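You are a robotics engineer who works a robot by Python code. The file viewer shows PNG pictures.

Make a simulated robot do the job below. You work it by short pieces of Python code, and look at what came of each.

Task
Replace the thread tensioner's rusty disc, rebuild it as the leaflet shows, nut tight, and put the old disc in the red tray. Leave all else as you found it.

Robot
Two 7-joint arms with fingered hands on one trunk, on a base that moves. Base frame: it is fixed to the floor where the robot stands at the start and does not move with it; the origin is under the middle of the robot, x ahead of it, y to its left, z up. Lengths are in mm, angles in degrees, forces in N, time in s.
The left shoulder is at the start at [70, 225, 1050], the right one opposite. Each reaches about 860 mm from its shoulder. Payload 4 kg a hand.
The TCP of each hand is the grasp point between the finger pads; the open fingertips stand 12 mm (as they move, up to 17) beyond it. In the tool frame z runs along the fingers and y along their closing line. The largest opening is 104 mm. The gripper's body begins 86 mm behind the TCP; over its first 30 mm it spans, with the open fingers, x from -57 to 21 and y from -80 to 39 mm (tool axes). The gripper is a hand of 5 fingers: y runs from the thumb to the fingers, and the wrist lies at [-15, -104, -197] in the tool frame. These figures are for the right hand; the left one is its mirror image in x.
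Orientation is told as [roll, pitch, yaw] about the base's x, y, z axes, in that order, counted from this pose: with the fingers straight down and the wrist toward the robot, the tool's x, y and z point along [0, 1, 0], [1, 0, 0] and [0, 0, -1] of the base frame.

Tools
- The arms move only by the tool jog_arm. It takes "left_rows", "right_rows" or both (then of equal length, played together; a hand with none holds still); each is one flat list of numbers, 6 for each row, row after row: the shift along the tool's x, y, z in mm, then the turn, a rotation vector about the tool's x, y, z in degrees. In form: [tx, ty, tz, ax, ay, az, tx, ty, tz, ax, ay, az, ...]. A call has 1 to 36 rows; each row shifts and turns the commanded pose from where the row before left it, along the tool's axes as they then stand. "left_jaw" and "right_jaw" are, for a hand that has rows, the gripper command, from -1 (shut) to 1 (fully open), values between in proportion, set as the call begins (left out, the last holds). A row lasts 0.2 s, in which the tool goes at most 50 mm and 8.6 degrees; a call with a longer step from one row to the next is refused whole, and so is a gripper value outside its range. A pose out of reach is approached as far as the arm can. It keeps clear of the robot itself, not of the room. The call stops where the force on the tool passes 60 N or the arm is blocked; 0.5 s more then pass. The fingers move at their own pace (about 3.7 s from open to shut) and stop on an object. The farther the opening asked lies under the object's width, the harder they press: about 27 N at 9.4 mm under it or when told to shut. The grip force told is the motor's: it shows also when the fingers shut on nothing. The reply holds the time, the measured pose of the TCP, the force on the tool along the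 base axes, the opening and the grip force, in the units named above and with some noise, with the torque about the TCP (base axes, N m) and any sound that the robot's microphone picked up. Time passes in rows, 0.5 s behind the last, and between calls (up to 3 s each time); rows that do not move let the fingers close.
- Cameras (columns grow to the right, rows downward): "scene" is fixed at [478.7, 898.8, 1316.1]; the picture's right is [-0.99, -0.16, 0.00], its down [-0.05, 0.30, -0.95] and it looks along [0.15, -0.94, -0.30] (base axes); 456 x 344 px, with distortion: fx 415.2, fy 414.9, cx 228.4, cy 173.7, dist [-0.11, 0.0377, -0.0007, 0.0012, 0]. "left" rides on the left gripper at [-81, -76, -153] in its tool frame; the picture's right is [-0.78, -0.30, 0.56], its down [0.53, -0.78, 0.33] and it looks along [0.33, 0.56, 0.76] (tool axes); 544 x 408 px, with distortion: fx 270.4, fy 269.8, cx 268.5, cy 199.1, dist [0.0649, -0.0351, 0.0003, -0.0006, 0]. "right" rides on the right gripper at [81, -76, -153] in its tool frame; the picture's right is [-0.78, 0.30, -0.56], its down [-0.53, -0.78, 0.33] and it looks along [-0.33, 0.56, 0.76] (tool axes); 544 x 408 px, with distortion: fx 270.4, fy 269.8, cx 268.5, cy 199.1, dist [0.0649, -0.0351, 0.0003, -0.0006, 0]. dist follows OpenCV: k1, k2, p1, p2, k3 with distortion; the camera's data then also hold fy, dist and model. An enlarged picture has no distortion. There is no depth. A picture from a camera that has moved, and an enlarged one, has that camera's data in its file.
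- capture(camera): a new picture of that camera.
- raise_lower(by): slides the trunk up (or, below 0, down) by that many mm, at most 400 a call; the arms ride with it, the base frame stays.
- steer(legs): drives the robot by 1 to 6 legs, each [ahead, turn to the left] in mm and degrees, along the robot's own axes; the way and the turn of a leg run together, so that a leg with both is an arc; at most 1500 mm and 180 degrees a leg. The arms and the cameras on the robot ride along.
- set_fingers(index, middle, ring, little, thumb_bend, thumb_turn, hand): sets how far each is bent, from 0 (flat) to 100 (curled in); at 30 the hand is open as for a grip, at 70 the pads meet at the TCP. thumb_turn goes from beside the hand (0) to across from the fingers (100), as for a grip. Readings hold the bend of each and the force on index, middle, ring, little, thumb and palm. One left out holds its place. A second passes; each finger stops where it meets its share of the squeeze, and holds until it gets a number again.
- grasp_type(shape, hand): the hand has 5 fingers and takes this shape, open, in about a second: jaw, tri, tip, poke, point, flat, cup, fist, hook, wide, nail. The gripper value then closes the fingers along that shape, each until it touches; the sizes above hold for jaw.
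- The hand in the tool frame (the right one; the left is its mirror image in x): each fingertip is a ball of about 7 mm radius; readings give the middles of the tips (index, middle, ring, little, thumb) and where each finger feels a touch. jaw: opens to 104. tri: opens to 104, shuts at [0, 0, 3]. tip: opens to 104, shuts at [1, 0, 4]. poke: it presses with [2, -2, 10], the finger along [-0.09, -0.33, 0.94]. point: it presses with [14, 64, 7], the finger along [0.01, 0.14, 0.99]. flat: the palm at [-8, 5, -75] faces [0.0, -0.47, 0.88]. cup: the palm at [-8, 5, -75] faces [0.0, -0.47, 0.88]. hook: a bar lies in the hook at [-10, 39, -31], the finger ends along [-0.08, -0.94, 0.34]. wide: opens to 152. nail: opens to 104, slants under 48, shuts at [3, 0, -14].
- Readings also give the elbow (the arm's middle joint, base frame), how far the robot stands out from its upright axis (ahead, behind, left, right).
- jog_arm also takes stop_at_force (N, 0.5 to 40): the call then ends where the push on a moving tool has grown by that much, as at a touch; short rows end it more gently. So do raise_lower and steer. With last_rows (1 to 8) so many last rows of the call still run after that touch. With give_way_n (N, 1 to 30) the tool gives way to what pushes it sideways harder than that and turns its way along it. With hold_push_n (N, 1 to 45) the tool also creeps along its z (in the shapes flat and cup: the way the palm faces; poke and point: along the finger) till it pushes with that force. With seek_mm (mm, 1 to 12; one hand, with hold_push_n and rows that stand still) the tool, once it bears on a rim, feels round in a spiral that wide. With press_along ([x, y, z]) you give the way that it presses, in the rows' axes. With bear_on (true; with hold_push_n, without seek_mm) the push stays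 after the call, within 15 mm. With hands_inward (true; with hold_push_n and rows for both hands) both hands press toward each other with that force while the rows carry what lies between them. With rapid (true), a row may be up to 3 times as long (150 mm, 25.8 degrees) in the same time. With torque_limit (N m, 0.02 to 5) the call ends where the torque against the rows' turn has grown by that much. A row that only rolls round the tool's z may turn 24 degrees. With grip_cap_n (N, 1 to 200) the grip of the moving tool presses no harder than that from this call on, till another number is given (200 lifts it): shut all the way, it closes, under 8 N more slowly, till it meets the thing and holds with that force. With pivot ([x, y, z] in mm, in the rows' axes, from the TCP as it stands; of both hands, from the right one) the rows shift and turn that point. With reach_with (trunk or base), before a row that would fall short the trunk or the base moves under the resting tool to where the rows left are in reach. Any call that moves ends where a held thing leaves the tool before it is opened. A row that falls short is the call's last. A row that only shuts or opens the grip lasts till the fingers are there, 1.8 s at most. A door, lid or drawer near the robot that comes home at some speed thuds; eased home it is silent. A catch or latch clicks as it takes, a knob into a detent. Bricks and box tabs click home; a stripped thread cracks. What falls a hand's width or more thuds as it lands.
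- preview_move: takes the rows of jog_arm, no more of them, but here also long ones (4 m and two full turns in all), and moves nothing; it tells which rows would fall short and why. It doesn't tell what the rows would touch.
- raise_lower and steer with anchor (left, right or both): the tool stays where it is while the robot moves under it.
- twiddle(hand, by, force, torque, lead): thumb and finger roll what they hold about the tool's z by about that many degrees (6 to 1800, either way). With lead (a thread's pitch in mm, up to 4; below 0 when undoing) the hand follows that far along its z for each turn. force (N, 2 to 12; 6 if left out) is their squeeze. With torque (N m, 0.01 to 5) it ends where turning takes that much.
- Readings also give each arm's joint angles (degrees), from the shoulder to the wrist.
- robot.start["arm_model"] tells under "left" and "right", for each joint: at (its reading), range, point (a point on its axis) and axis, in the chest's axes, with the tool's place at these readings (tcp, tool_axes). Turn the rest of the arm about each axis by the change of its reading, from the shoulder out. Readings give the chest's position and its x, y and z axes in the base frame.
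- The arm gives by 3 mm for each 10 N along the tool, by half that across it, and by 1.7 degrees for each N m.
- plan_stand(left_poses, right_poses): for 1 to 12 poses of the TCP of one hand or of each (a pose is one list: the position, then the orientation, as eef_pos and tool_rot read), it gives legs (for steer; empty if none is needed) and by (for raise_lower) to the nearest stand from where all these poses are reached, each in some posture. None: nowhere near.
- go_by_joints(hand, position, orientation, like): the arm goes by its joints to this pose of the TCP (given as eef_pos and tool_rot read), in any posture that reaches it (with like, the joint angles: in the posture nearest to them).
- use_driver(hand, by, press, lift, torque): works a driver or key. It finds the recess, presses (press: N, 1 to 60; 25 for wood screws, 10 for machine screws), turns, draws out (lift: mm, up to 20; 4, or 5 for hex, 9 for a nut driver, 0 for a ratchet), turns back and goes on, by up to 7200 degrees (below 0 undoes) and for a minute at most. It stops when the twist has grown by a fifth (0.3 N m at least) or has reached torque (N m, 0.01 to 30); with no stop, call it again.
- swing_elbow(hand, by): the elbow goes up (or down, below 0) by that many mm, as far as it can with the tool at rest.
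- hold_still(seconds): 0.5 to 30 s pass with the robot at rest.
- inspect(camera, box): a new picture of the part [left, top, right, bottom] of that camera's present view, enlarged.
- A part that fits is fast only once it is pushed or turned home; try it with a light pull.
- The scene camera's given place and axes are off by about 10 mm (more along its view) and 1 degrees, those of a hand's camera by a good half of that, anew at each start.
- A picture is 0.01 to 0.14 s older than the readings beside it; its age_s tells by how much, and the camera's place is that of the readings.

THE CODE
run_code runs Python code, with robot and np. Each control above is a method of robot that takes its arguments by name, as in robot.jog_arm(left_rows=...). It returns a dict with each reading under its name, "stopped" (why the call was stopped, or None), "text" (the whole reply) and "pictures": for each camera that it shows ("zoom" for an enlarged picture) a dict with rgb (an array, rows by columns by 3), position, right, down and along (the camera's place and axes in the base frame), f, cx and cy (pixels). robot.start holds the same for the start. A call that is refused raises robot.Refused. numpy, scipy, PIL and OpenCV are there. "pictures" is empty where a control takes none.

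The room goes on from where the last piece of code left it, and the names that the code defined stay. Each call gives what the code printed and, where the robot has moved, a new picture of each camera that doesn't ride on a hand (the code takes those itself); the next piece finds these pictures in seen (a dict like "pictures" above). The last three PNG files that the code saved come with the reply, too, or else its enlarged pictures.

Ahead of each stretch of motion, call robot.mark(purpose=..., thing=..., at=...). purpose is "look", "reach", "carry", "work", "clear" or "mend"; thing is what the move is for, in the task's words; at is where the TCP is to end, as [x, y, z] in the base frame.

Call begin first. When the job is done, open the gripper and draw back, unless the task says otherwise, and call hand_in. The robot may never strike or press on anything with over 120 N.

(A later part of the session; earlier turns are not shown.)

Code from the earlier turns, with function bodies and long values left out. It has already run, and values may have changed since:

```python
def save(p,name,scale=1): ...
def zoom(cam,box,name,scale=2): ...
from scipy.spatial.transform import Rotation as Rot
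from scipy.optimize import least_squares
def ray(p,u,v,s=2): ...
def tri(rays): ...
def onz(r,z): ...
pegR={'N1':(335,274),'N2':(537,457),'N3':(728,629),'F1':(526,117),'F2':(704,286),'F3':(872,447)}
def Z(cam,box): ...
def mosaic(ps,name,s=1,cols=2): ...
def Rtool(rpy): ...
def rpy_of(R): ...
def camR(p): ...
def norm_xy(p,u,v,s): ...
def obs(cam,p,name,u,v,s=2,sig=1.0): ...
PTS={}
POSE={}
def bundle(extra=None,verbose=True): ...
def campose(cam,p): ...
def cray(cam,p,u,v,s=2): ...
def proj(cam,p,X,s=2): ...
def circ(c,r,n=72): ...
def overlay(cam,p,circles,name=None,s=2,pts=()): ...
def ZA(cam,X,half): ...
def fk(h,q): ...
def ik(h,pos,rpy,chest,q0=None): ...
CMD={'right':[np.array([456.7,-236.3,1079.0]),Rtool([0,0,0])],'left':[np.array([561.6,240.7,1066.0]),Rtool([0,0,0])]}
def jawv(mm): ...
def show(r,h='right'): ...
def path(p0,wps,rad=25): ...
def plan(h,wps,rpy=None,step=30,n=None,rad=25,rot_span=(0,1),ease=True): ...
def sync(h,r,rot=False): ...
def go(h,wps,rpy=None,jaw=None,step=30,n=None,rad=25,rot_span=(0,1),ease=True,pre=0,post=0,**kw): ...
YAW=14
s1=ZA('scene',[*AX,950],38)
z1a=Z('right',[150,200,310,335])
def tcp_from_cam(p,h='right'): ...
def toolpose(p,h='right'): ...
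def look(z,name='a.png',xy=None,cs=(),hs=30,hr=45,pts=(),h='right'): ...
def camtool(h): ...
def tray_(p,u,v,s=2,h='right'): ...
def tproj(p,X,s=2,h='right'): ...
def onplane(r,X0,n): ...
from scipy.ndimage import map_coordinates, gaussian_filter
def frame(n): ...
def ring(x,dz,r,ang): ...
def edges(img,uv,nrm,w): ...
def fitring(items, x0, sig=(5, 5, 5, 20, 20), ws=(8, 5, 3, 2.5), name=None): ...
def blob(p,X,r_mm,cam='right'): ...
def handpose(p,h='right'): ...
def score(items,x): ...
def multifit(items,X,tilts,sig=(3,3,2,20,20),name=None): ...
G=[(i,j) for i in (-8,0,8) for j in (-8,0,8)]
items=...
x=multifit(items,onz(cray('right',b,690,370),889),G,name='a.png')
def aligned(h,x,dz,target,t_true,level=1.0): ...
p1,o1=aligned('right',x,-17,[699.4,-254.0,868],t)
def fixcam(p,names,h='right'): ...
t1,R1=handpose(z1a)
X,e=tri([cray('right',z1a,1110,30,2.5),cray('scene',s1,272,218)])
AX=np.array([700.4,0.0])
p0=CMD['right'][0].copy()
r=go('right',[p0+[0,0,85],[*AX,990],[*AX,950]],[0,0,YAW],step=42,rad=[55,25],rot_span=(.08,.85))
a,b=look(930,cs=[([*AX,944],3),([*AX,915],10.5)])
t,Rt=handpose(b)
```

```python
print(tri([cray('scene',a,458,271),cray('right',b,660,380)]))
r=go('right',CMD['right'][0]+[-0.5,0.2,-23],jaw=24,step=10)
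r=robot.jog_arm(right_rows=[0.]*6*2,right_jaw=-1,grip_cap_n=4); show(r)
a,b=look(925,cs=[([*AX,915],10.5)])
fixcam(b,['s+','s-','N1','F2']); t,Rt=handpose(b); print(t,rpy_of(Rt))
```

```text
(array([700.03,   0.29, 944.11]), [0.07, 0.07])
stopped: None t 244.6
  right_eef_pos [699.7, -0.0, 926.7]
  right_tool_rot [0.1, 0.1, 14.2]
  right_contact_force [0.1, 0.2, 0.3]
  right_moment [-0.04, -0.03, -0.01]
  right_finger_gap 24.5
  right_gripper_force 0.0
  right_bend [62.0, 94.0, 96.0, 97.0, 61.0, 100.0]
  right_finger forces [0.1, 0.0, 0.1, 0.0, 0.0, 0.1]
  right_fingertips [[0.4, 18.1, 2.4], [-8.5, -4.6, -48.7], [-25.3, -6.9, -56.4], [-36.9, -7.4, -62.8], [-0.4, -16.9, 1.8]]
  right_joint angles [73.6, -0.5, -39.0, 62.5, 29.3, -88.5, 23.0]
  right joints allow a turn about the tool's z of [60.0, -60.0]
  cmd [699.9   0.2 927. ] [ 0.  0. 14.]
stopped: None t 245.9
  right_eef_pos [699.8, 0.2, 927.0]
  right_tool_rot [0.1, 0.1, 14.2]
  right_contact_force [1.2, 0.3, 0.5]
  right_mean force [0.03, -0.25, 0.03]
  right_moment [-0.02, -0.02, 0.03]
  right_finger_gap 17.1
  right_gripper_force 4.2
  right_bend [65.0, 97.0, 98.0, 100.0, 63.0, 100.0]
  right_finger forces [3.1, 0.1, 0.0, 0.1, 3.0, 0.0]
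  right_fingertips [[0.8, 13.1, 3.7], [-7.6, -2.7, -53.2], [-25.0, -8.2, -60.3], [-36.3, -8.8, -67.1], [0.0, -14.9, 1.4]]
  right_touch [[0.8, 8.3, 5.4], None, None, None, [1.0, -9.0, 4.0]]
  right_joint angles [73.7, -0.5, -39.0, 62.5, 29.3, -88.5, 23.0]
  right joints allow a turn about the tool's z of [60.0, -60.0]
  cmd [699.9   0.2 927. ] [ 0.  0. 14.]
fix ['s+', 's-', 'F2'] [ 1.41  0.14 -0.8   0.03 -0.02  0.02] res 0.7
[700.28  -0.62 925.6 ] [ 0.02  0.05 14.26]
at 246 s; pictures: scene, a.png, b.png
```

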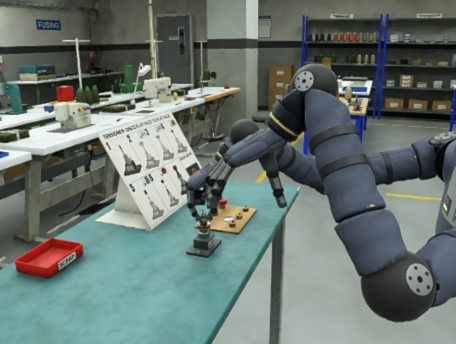

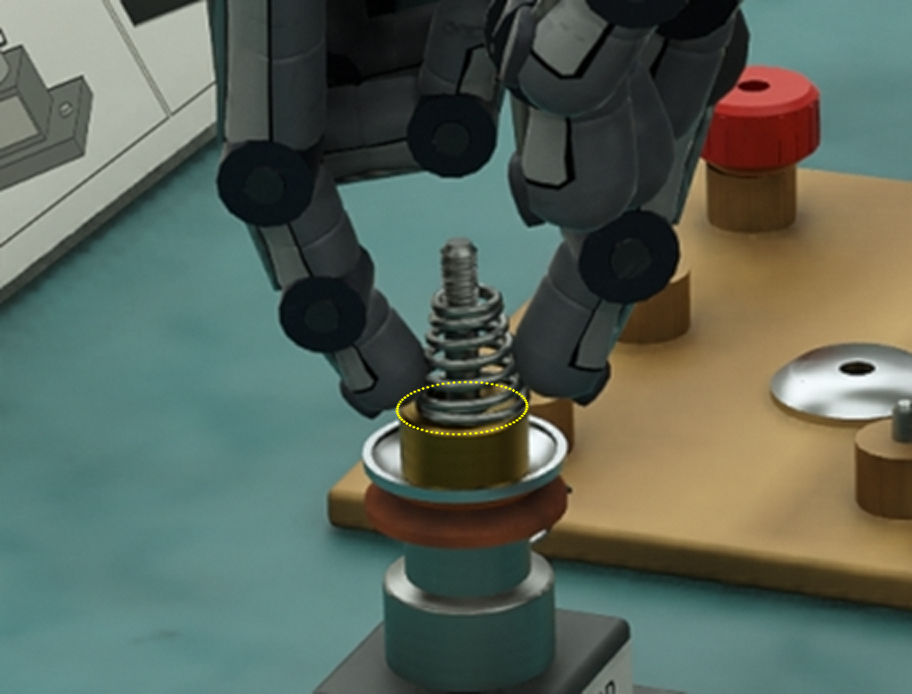

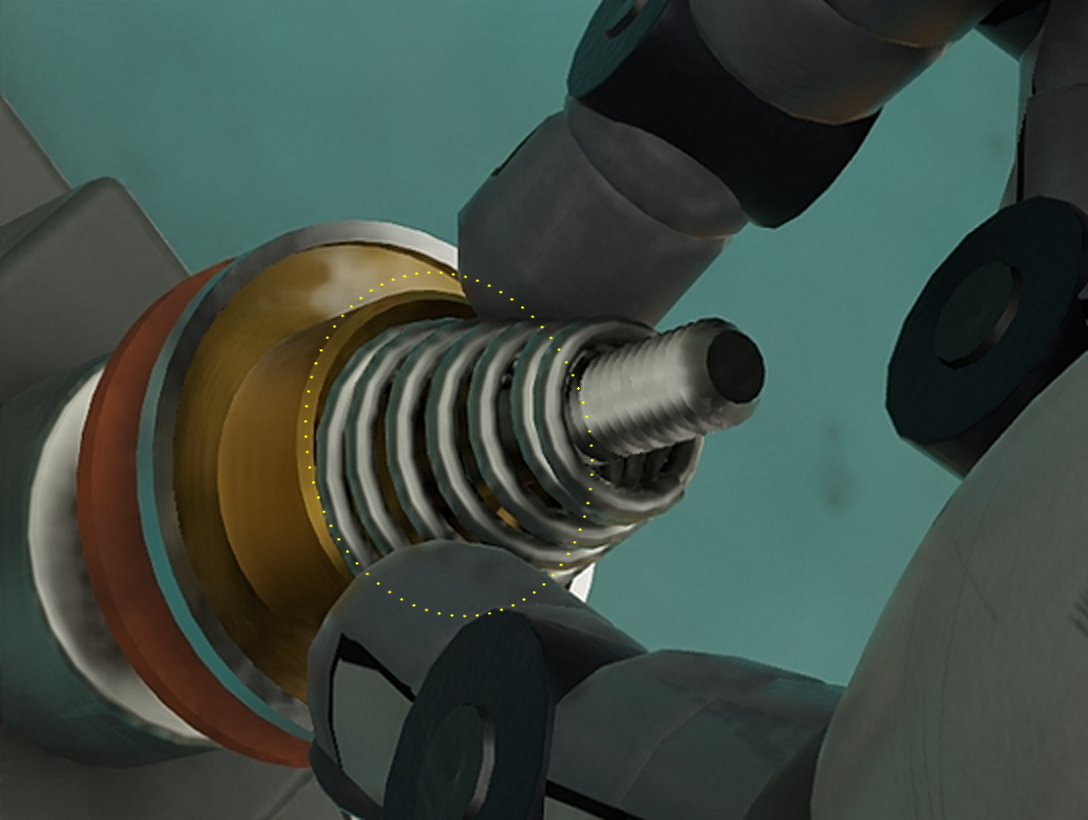

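```python
AX=np.array([700.15,0.2]); PTS['stud']=np.array([*AX,944.1])
p0=CMD['right'][0].copy(); dS=np.array([698.9,0.0,915])-p0
tgt=np.array([*PTS['N3'][:2],871])-dS
robot.mark(purpose='carry',thing='spring',at=[float(tgt[0]),float(tgt[1]),872])
r=go('right',[p0+[0.8,0.2,62],[tgt[0],tgt[1],945],tgt],step=32,rad=[24,40])
a,b=look(876,xy=PTS['N3'][:2],cs=[([*PTS['N3'][:2],871],9.2),([*PTS['N3'][:2],860.1],9),([*PTS['N3'][:2],890],6)],hs=26)
fixcam(b,['F1','F2','N1','N2']); t,Rt=handpose(b); print(t,rpy_of(Rt))
overlay('right',b,[([*PTS['N3'][:2],871],9.2),([*PTS['N3'][:2],860.1],9),([*PTS['N3'][:2],890],6)],'b.png');
```

```text
stopped: None t 249.8
  right_eef_pos [626.8, -239.8, 884.7]
  right_tool_rot [0.1, 0.0, 14.2]
  right_contact_force [-0.2, 0.0, 0.2]
  right_moment [0.0, 0.01, -0.04]
  right_finger_gap 17.1
  right_gripper_force 3.9
  right_bend [65.0, 98.0, 99.0, 100.0, 63.0, 100.0]
  right_finger forces [2.7, 0.0, 0.0, 0.0, 3.0, 0.0]
  right_fingertips [[0.8, 13.1, 3.7], [-7.9, -3.3, -55.8], [-25.1, -6.0, -62.2], [-36.5, -6.1, -68.2], [0.0, -14.9, 1.4]]
  right_touch [[1.5, 7.8, 4.5], None, None, None, [1.0, -8.6, 3.9]]
  right_joint angles [56.3, 36.7, -31.6, 94.6, 48.8, -89.5, 16.7]
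  right joints allow a turn about the tool's z of [150.0, -110.0]
  cmd [ 626.61 -240.23  883.  ] [ 0.  0. 14.]
fix ['F2', 'N1', 'N2'] [ 0.56 -0.18 -0.49 -0.01 -0.01 -0.  ] res 1.1
[ 626.68 -240.26  883.48] [ 0.09  0.08 14.33]
at 250 s; pictures: scene, a.png, b.png
```

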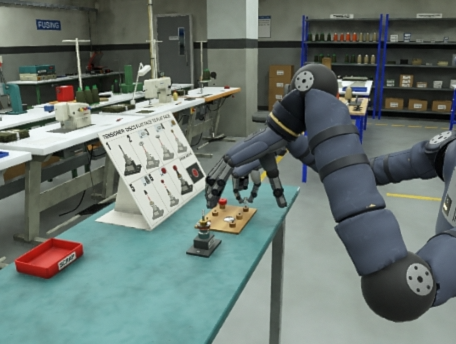

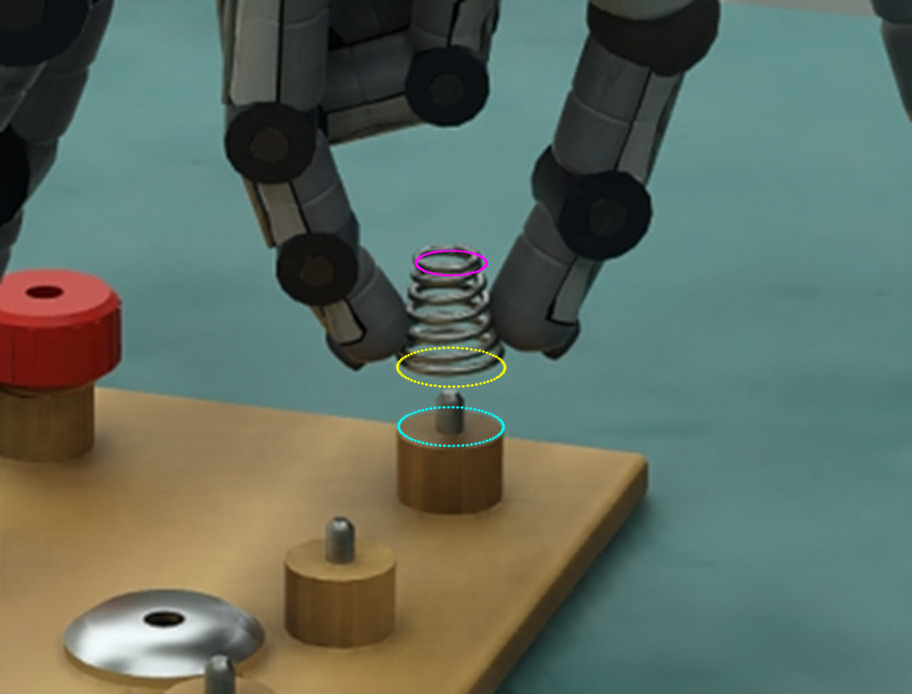

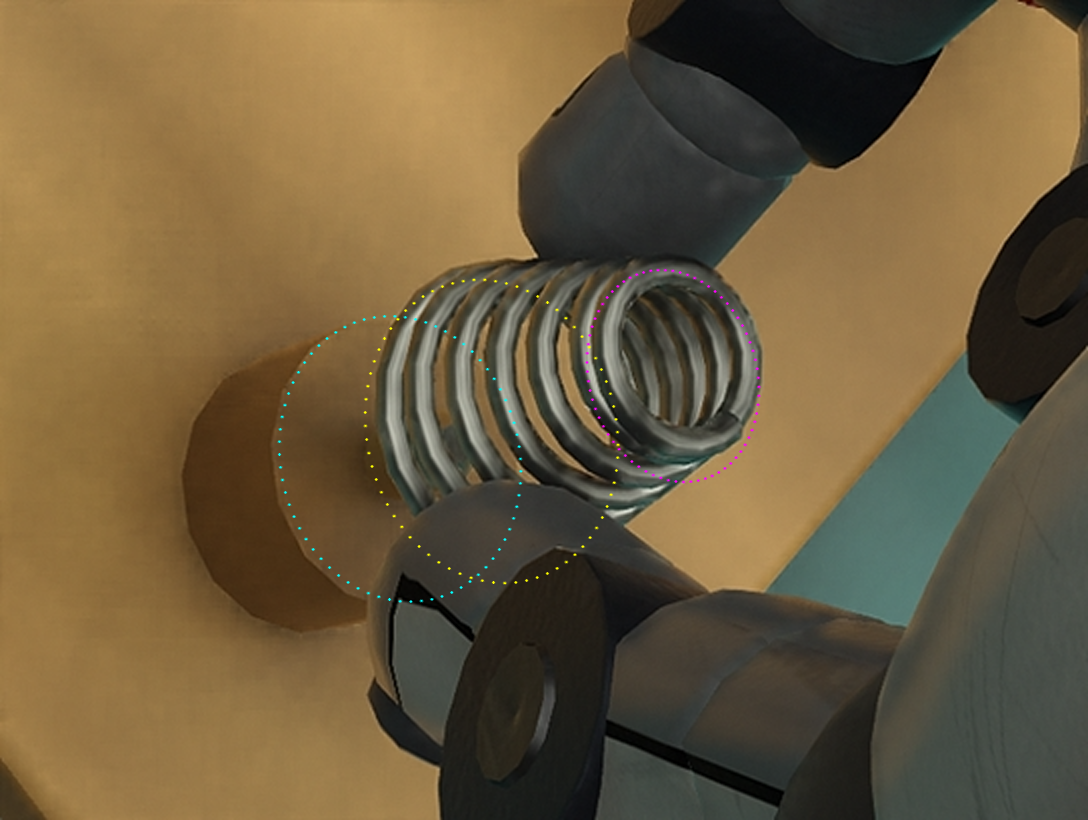

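```python
r=go('right',CMD['right'][0]+[-0.3,-0.5,-12.6],n=5,stop_at_force=2)
a,b=look(868,xy=PTS['N3'][:2],cs=[([*PTS['N3'][:2],860.1],9)],hs=26)
```

```text
stopped: None t 251.2
  right_eef_pos [625.1, -241.5, 871.2]
  right_tool_rot [0.1, 0.1, 14.2]
  right_contact_force [0.2, 0.2, -0.2]
  right_moment [0.0, 0.01, -0.02]
  right_finger_gap 17.7
  right_gripper_force 3.9
  right_bend [65.0, 98.0, 99.0, 100.0, 63.0, 100.0]
  right_finger forces [2.9, 0.0, 0.1, 0.0, 3.0, 0.0]
  right_fingertips [[0.8, 13.1, 3.7], [-7.9, -3.3, -55.8], [-25.1, -6.0, -62.2], [-36.5, -6.1, -68.2], [0.0, -14.9, 1.4]]
  right_touch [[1.0, 8.0, 5.6], None, None, None, [2.5, -9.5, 4.2]]
  right_joint angles [54.6, 37.1, -31.6, 94.9, 48.3, -88.0, 16.6]
  right joints allow a turn about the tool's z of [150.0, -110.0]
  cmd [ 626.31 -240.73  870.4 ] [ 0.  0. 14.]
at 251 s; pictures: scene, a.png, b.png
```

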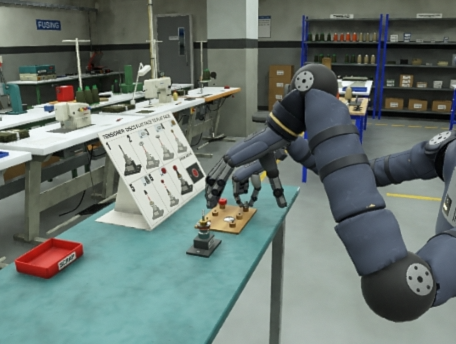

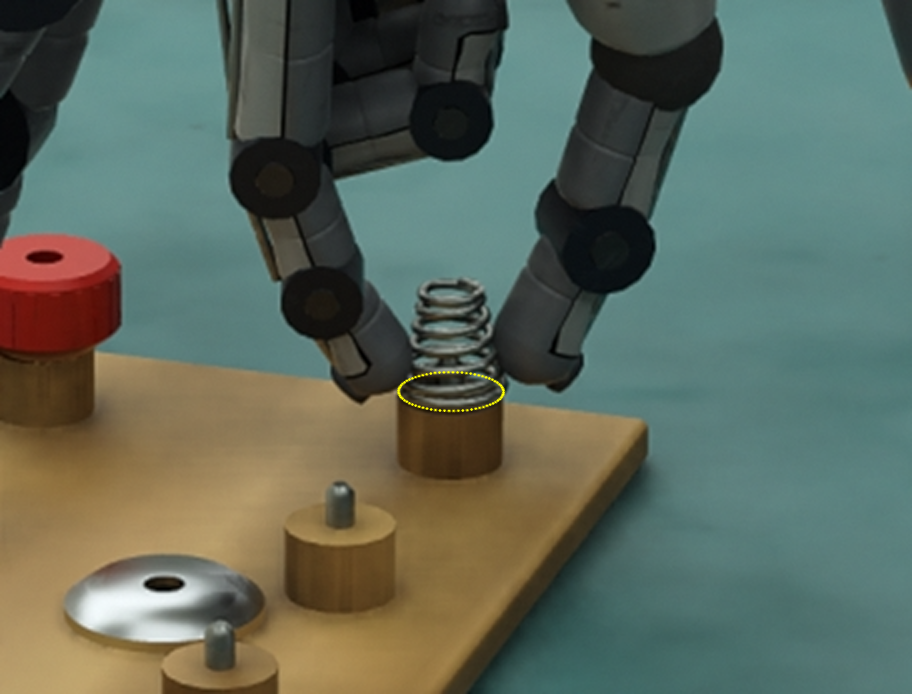

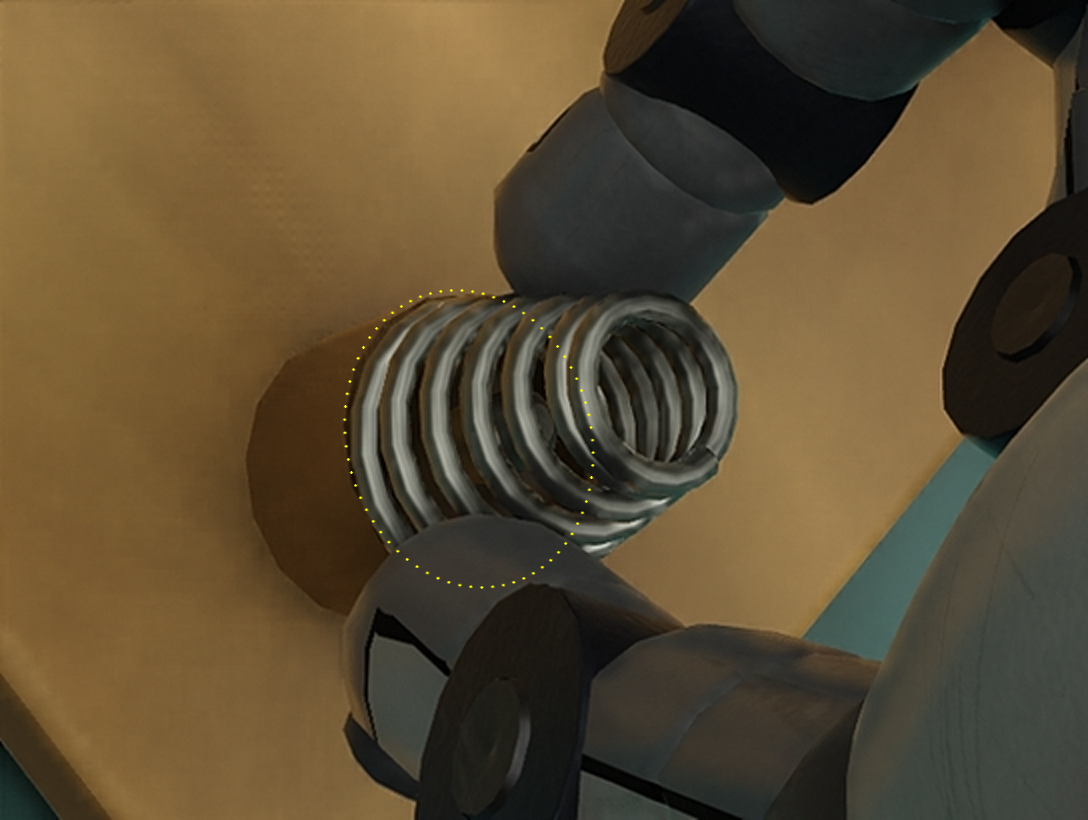

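```python
SPRING_CMD=CMD['right'][0].copy(); p0=SPRING_CMD.copy()
robot.mark(purpose='clear',thing='spring',at=[626,-241,910])
r=robot.jog_arm(right_rows=[0.]*6*2,right_jaw=jawv(44))
DR=[10,-1.5,YAW]; M=np.array([0.4,-0.8,3.5]); dM=Rtool(DR)@M
robot.mark(purpose='reach',thing='upper disc with spacer',at=[float(v) for v in np.array([*AX,906.2])-dM])
r=go('right',[p0+[0,0,85],np.array([*AX,992])-dM,np.array([*AX,935])-dM],DR,step=42,rad=[50,25],rot_span=(.1,.8))
a,b=look(920)
fixcam(b,['s+','s-','N1','F2','F1']); t,Rt=handpose(b); print(t,rpy_of(Rt),t+Rt@M)
items=[('right',b,0,16.5,(-100,100)),('right',b,-2,16.5,(-50,50)),('scene',a,-2,16.5,(-80,80)),('scene',a,0,16.5,(-120,120))]
print(fitring(items,[*AX,907.3,0,0],sig=(2,2,2,2,2),ws=(5,3,2),name='c.png'))
```

```text
stopped: None t 256.0
  right_eef_pos [701.7, -1.0, 938.0]
  right_tool_rot [10.0, -1.5, 14.0]
  right_contact_force [-0.2, -0.2, 1.3]
  right_moment [0.01, 0.02, 0.01]
  right_finger_gap 44.2
  right_gripper_force 0.1
  right_bend [53.0, 93.0, 95.0, 96.0, 51.0, 100.0]
  right_finger forces [0.0, 0.0, 0.1, 0.1, 0.1, 0.0]
  right_fingertips [[-0.2, 28.4, 3.7], [-8.9, -4.0, -47.1], [-24.5, -7.2, -54.6], [-36.2, -8.6, -61.8], [0.0, -30.0, 2.9]]
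  right_joint angles [74.5, 4.7, -41.0, 64.2, 40.7, -83.0, 27.7]
  right joints allow a turn about the tool's z of [70.0, -60.0]
  cmd [701.08  -0.6  938.4 ] [10.  -1.5 14. ]
fix ['s+', 'F2', 'F1'] [ 1.   -0.05 -1.99  0.05 -0.01  0.03] res 2.2
[702.73  -0.23 937.53] [ 9.92 -1.6  14.05] [701.8    0.57 934.13]
(array([700.31,   0.2 , 907.91,  -0.08,   0.31]), 0.19)
at 256 s; pictures: scene, a.png, b.png, c.png
```

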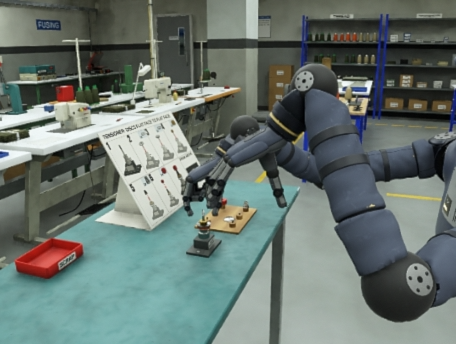

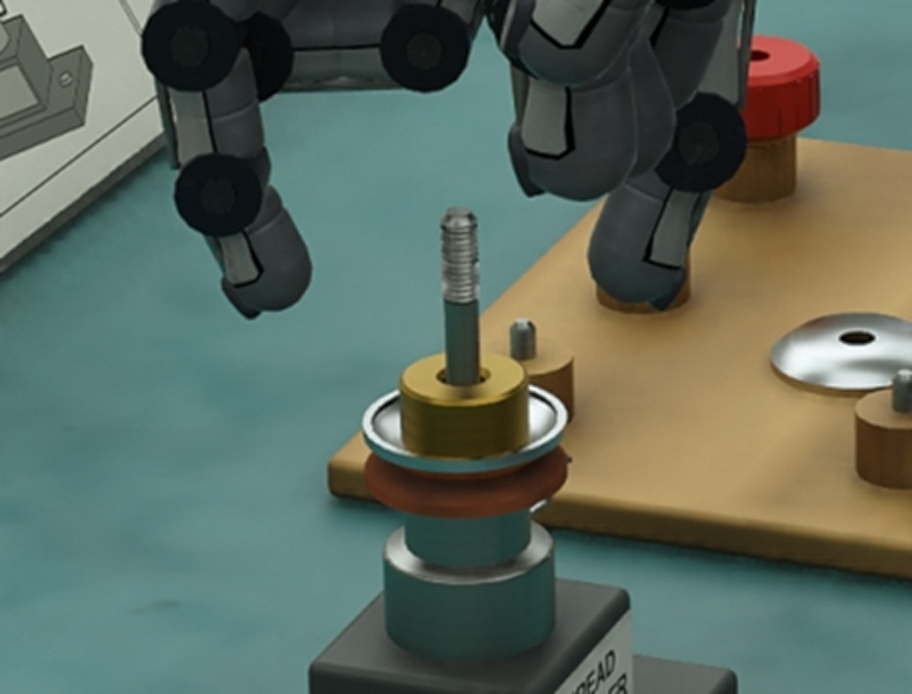

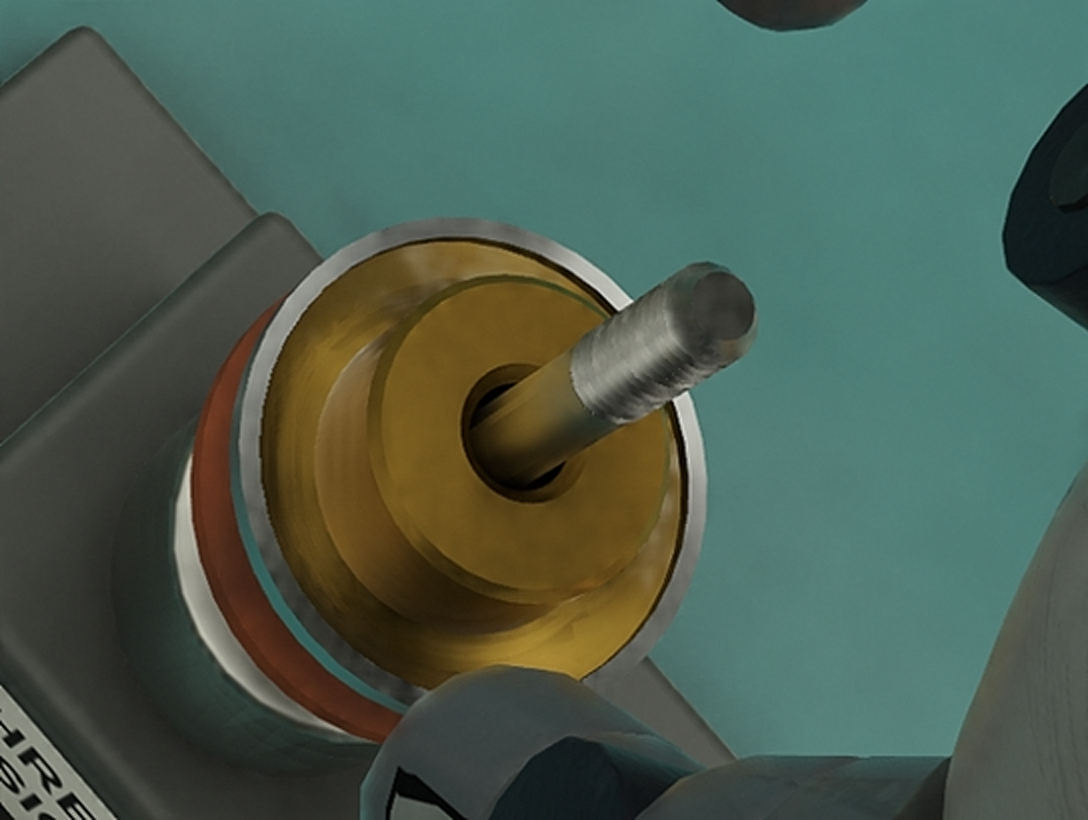

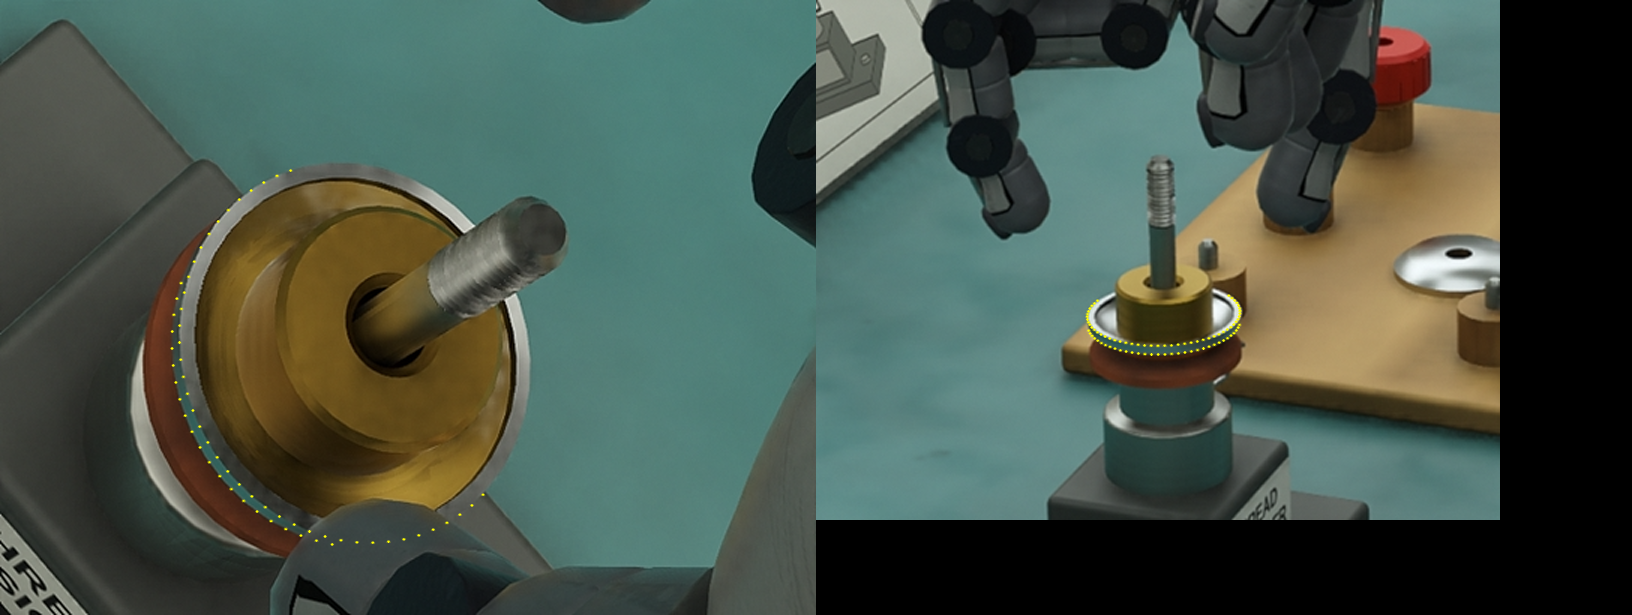

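```python
nx=Rtool([0,0,YAW])[:,0]
Ti=onplane(cray('scene',a,270,269),[*AX,0],nx); Tt=onplane(cray('scene',a,638,254),[*AX,0],nx); print(Ti,Tt,(Ti+Tt)/2)
m_now=((Ti+Tt)/2+t+Rt@np.array([0,-0.8,3.3]))/2; print(m_now)
r=go('right',CMD['right'][0]+np.array([700.3,0.2,906.6])-m_now,step=12,jaw=40)
a,b=look(910,hs=24)
fixcam(b,['s+','s-','N1','F2','F1']); t,Rt=handpose(b); print(t,rpy_of(Rt),t+Rt@M)
```

```text
[729.62   7.55 935.3 ] [672.22  -6.76 935.32] [700.92   0.39 935.31]
[701.41   0.27 934.78]
stopped: None t 257.1
  right_eef_pos [700.2, -1.1, 911.7]
  right_tool_rot [9.9, -1.5, 14.0]
  right_contact_force [-0.4, -0.6, -0.5]
  right_moment [-0.02, 0.01, 0.04]
  right_finger_gap 40.9
  right_gripper_force 0.1
  right_bend [54.0, 93.0, 95.0, 96.0, 53.0, 100.0]
  right_finger forces [0.0, 0.0, 0.0, 0.1, 0.0, 0.0]
  right_fingertips [[-0.3, 26.7, 3.8], [-8.6, -4.2, -47.7], [-24.5, -7.2, -54.6], [-36.2, -8.6, -61.8], [0.0, -28.4, 3.7]]
  right_joint angles [71.2, 5.4, -41.6, 66.0, 39.6, -81.2, 28.1]
  right joints allow a turn about the tool's z of [70.0, -60.0]
  cmd [699.97  -0.67 910.21] [10.  -1.5 14. ]
fix ['s+', 'F2', 'F1'] [ 0.15  0.37 -0.45  0.04 -0.   -0.  ] res 1.9
[700.74  -1.12 910.17] [ 9.98 -1.64 14.04] [699.82  -0.32 906.77]
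at 257 s; pictures: scene, a.png, b.png
```

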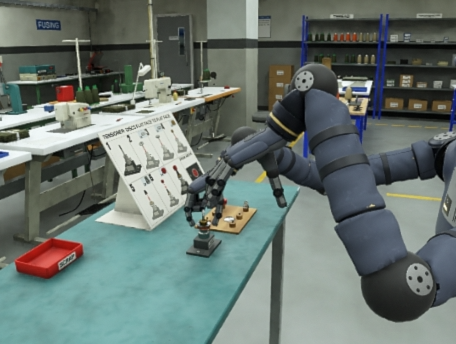

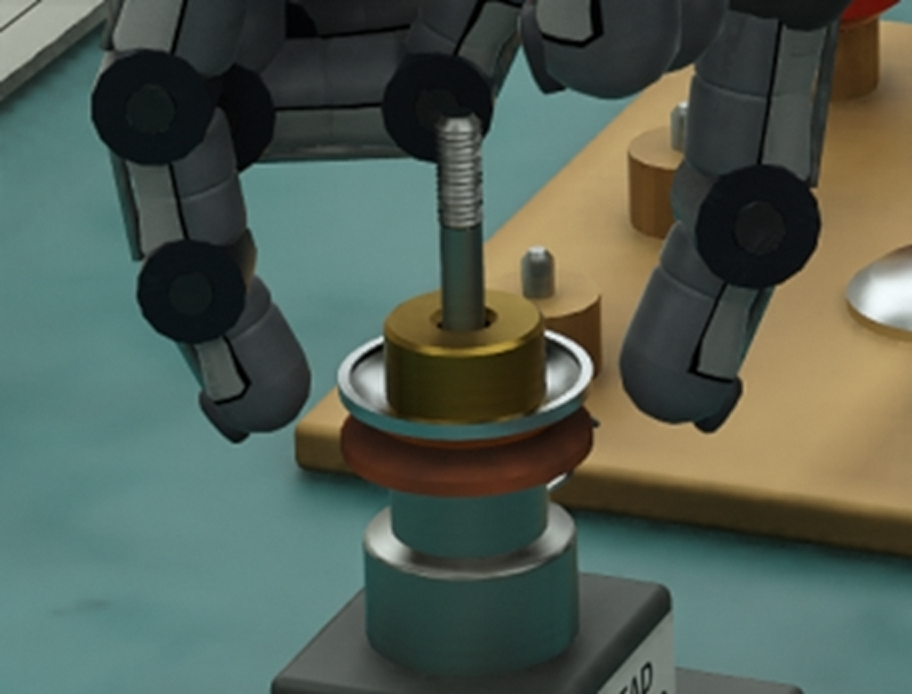

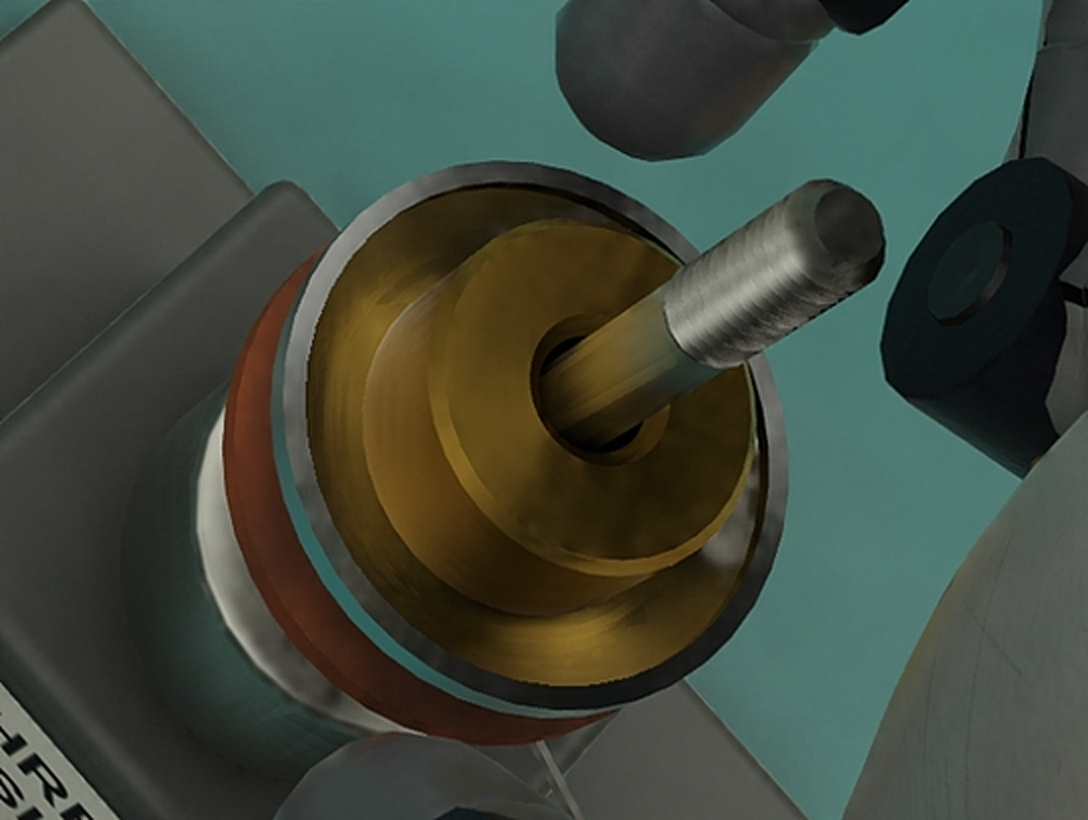

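```python
r=go('right',CMD['right'][0]+[0.1,0.7,-0.2],n=1,post=3,jaw=0,grip_cap_n=5)
DISC_CMD=CMD['right'][0].copy()
robot.mark(purpose='carry',thing='upper disc with spacer',at=[721,-137,868])
r=go('right',CMD['right'][0]+[0,0,28],step=8)
a,b=look(936,hs=24)
fixcam(b,['s+','s-','N1','F2','F1']); t,Rt=handpose(b); print(t,rpy_of(Rt),t+Rt@M)
def updisc(a,b): return [('right',b,0,16.5,(-100,20)),('right',b,0,16.5,(90,170)),('right',b,0,15.1,(-100,20)),('right',b,0,15.1,(90,170)),('scene',a,-2,16.5,(-60,60)),('scene',a,0,16.5,(-60,60))]
x=multifit(updisc(a,b),[700.3,0.2,935.6],[(0,0),(0,4),(0,-4),(4,0),(-4,0)],name='c.png'); print(x)
```

```text
stopped: None t 258.9
  right_eef_pos [698.1, 0.1, 910.9]
  right_tool_rot [10.0, -1.5, 14.0]
  right_contact_force [-0.6, 0.0, 0.2]
  right_mean force [-0.06, 0.36, -0.02]
  right_moment [-0.02, 0.0, -0.01]
  right_finger_gap 31.9
  right_gripper_force 5.1
  right_bend [59.0, 99.0, 100.0, 100.0, 58.0, 100.0]
  right_finger forces [3.7, 0.0, 0.0, 0.0, 3.6, 0.0]
  right_fingertips [[0.6, 21.2, 2.8], [-8.9, -4.2, -55.0], [-24.2, -7.3, -62.3], [-35.9, -7.3, -68.1], [-1.1, -23.7, 3.4]]
  right_touch [[1.1, 16.3, 2.7], None, None, None, [-0.3, -17.0, 3.6]]
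  right_joint angles [71.1, 5.4, -41.6, 66.3, 39.5, -81.3, 28.3]
  right joints allow a turn about the tool's z of [70.0, -60.0]
  cmd [700.07   0.03 910.01] [10.  -1.5 14. ]
stopped: None t 260.4
  right_eef_pos [699.4, -0.1, 939.7]
  right_tool_rot [10.0, -1.5, 14.1]
  right_contact_force [0.9, -1.0, -1.0]
  right_moment [-0.01, -0.02, 0.02]
  right_finger_gap 31.6
  right_gripper_force 5.2
  right_bend [59.0, 100.0, 100.0, 100.0, 58.0, 100.0]
  right_finger forces [3.6, 0.0, 0.0, 0.1, 3.7, 0.0]
  right_fingertips [[0.0, 21.6, 3.0], [-8.9, -3.0, -58.2], [-25.0, -5.0, -63.6], [-36.5, -5.8, -68.2], [0.2, -21.9, 2.9]]
  right_touch [[0.9, 15.3, 2.7], None, None, None, [0.2, -15.7, 2.7]]
  right_joint angles [74.2, 4.6, -40.7, 65.0, 40.4, -83.6, 28.0]
  right joints allow a turn about the tool's z of [70.0, -60.0]
  cmd [700.07   0.03 938.01] [10.  -1.5 14. ]
fix ['s+', 'F1'] [ 0.42  0.21 -2.48  0.05  0.01 -0.03] res 2.4
[699.64   0.7  937.55] [10.03 -1.54 14.11] [698.71   1.5  934.15]
   5.29 0.27 [699.87   0.6  935.35  -1.23  -0.84]
   5.28 0.23 [699.86   0.6  935.36  -1.2   -0.83]
   5.28 0.26 [699.86   0.61 935.37  -1.18  -0.83]
[699.86   0.6  935.35  -1.18  -0.86]
at 260 s; pictures: scene, a.png, b.png, c.png
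```

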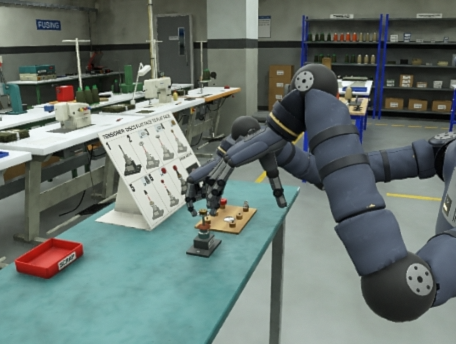

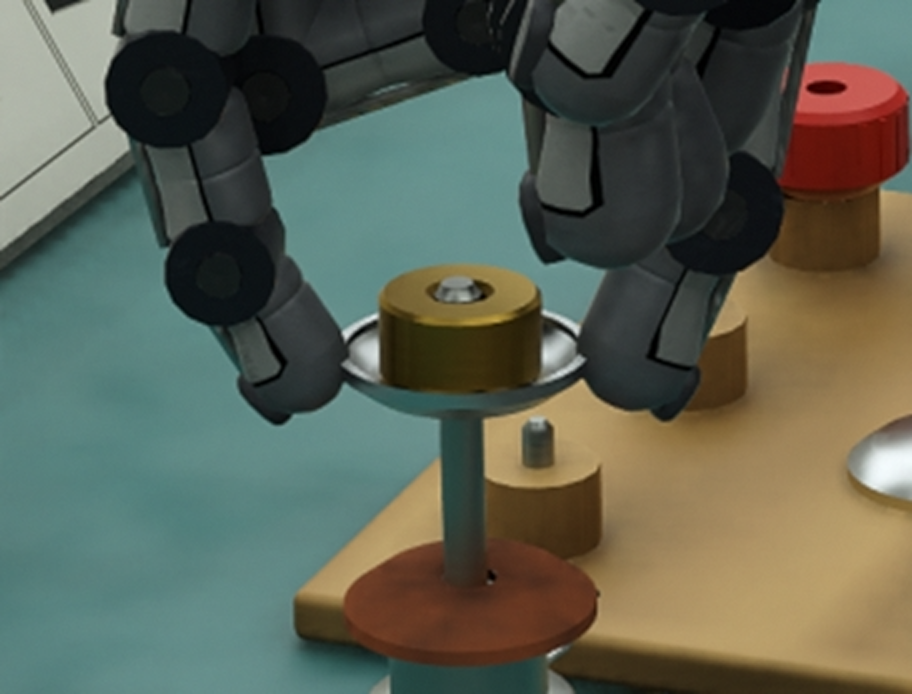

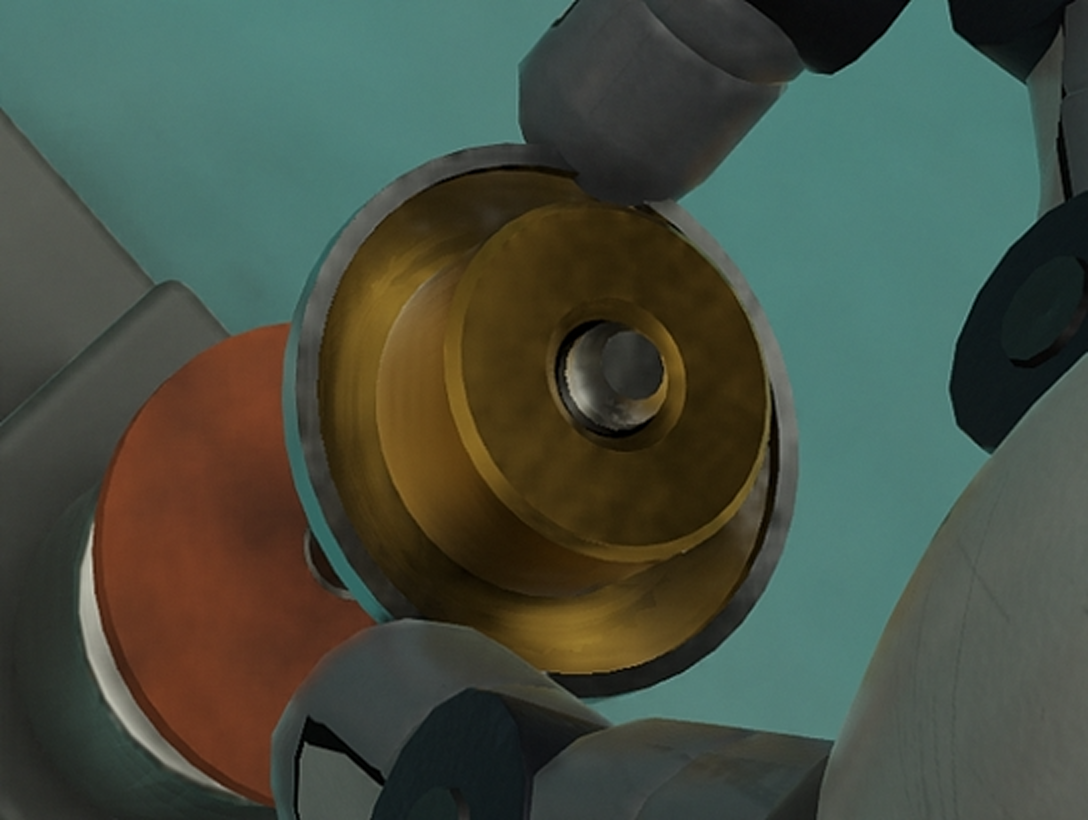

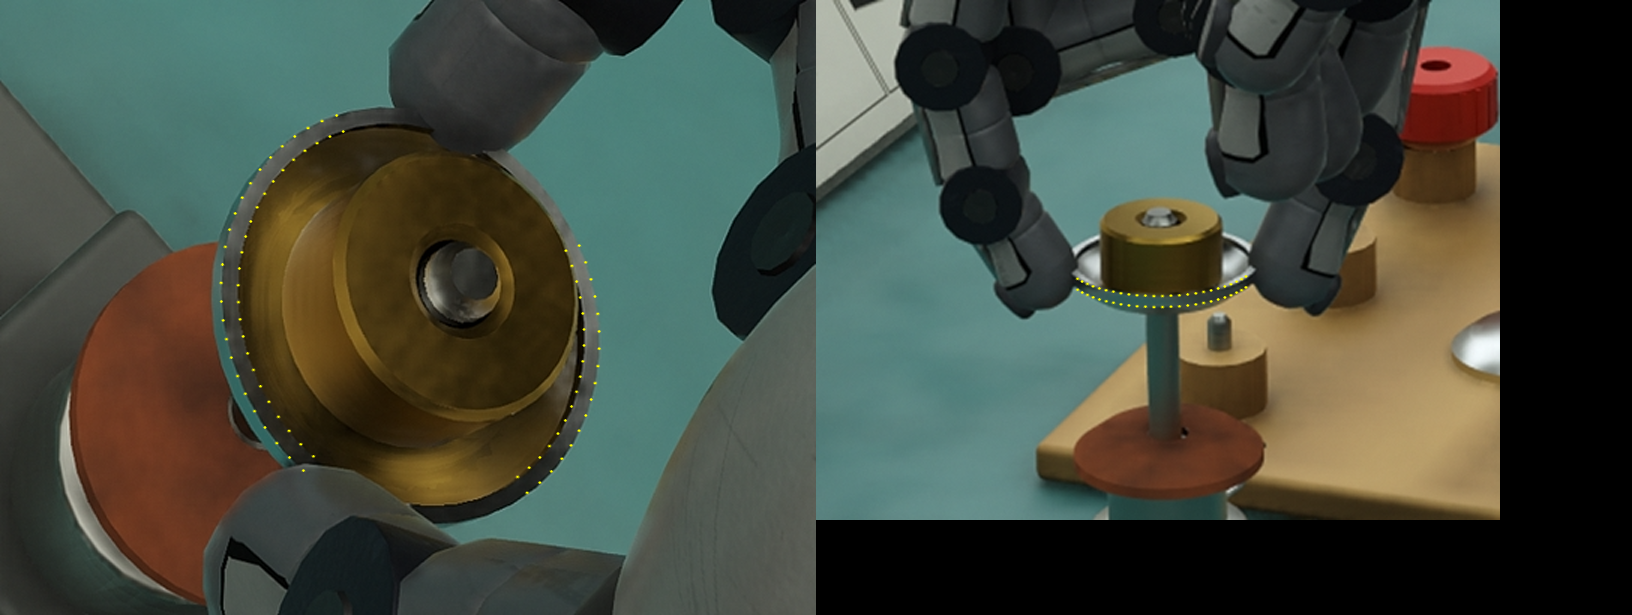

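```python
p0=CMD['right'][0].copy(); dD=x[:3]-p0; F1=PTS['F1'][:2]
tgt=np.array([*F1,876])-dD
r=go('right',[p0+[0,0,36],[tgt[0],tgt[1],955],tgt],step=25,rad=[18,45])
a,b=look(872,xy=F1,hs=24,cs=[([*F1,860.1],9)])
fixcam(b,['N1','N2','F2']); t,Rt=handpose(b); print(t,rpy_of(Rt))
x=multifit(updisc(a,b),t+dD,[(0,0),(0,4),(0,-4),(4,0),(-4,0)],name='c.png'); print(x,F1)
```

```text
stopped: None t 263.7
  right_eef_pos [719.8, -136.8, 879.6]
  right_tool_rot [10.0, -1.5, 14.0]
  right_contact_force [-0.2, -0.4, -1.1]
  right_moment [0.0, -0.02, -0.01]
  right_finger_gap 31.6
  right_gripper_force 4.7
  right_bend [59.0, 100.0, 100.0, 100.0, 58.0, 100.0]
  right_finger forces [3.6, 0.0, 0.0, 0.0, 3.7, 0.1]
  right_fingertips [[0.5, 22.0, 3.3], [-8.9, -3.0, -58.2], [-25.0, -5.0, -63.6], [-36.5, -5.8, -68.2], [0.2, -21.9, 2.9]]
  right_touch [[1.0, 17.8, 3.6], None, None, None, [0.1, -16.0, 3.2]]
  right_joint angles [66.1, 18.5, -35.4, 67.0, 46.5, -78.3, 14.9]
  right joints allow a turn about the tool's z of [90.0, -60.0]
  cmd [ 721.08 -136.72  878.66] [10.  -1.5 14. ]
fix ['N1'] [-0.71 -0.14 -0.06 -0.    0.01 -0.  ] res 0.2
[ 719.94 -136.89  878.83] [ 9.92 -1.58 14.01]
   4.39 0.22 [ 720.21 -136.81  876.25    0.23   -4.17]
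   4.31 0.36 [ 720.07 -136.84  875.77   -3.96   -0.44]
   4.3 0.42 [ 720.07 -136.81  875.81   -3.77   -0.23]
[ 720.21 -136.81  876.27    0.12   -4.19] [ 720.87 -136.15]
at 264 s; pictures: scene, a.png, b.png, c.png
```

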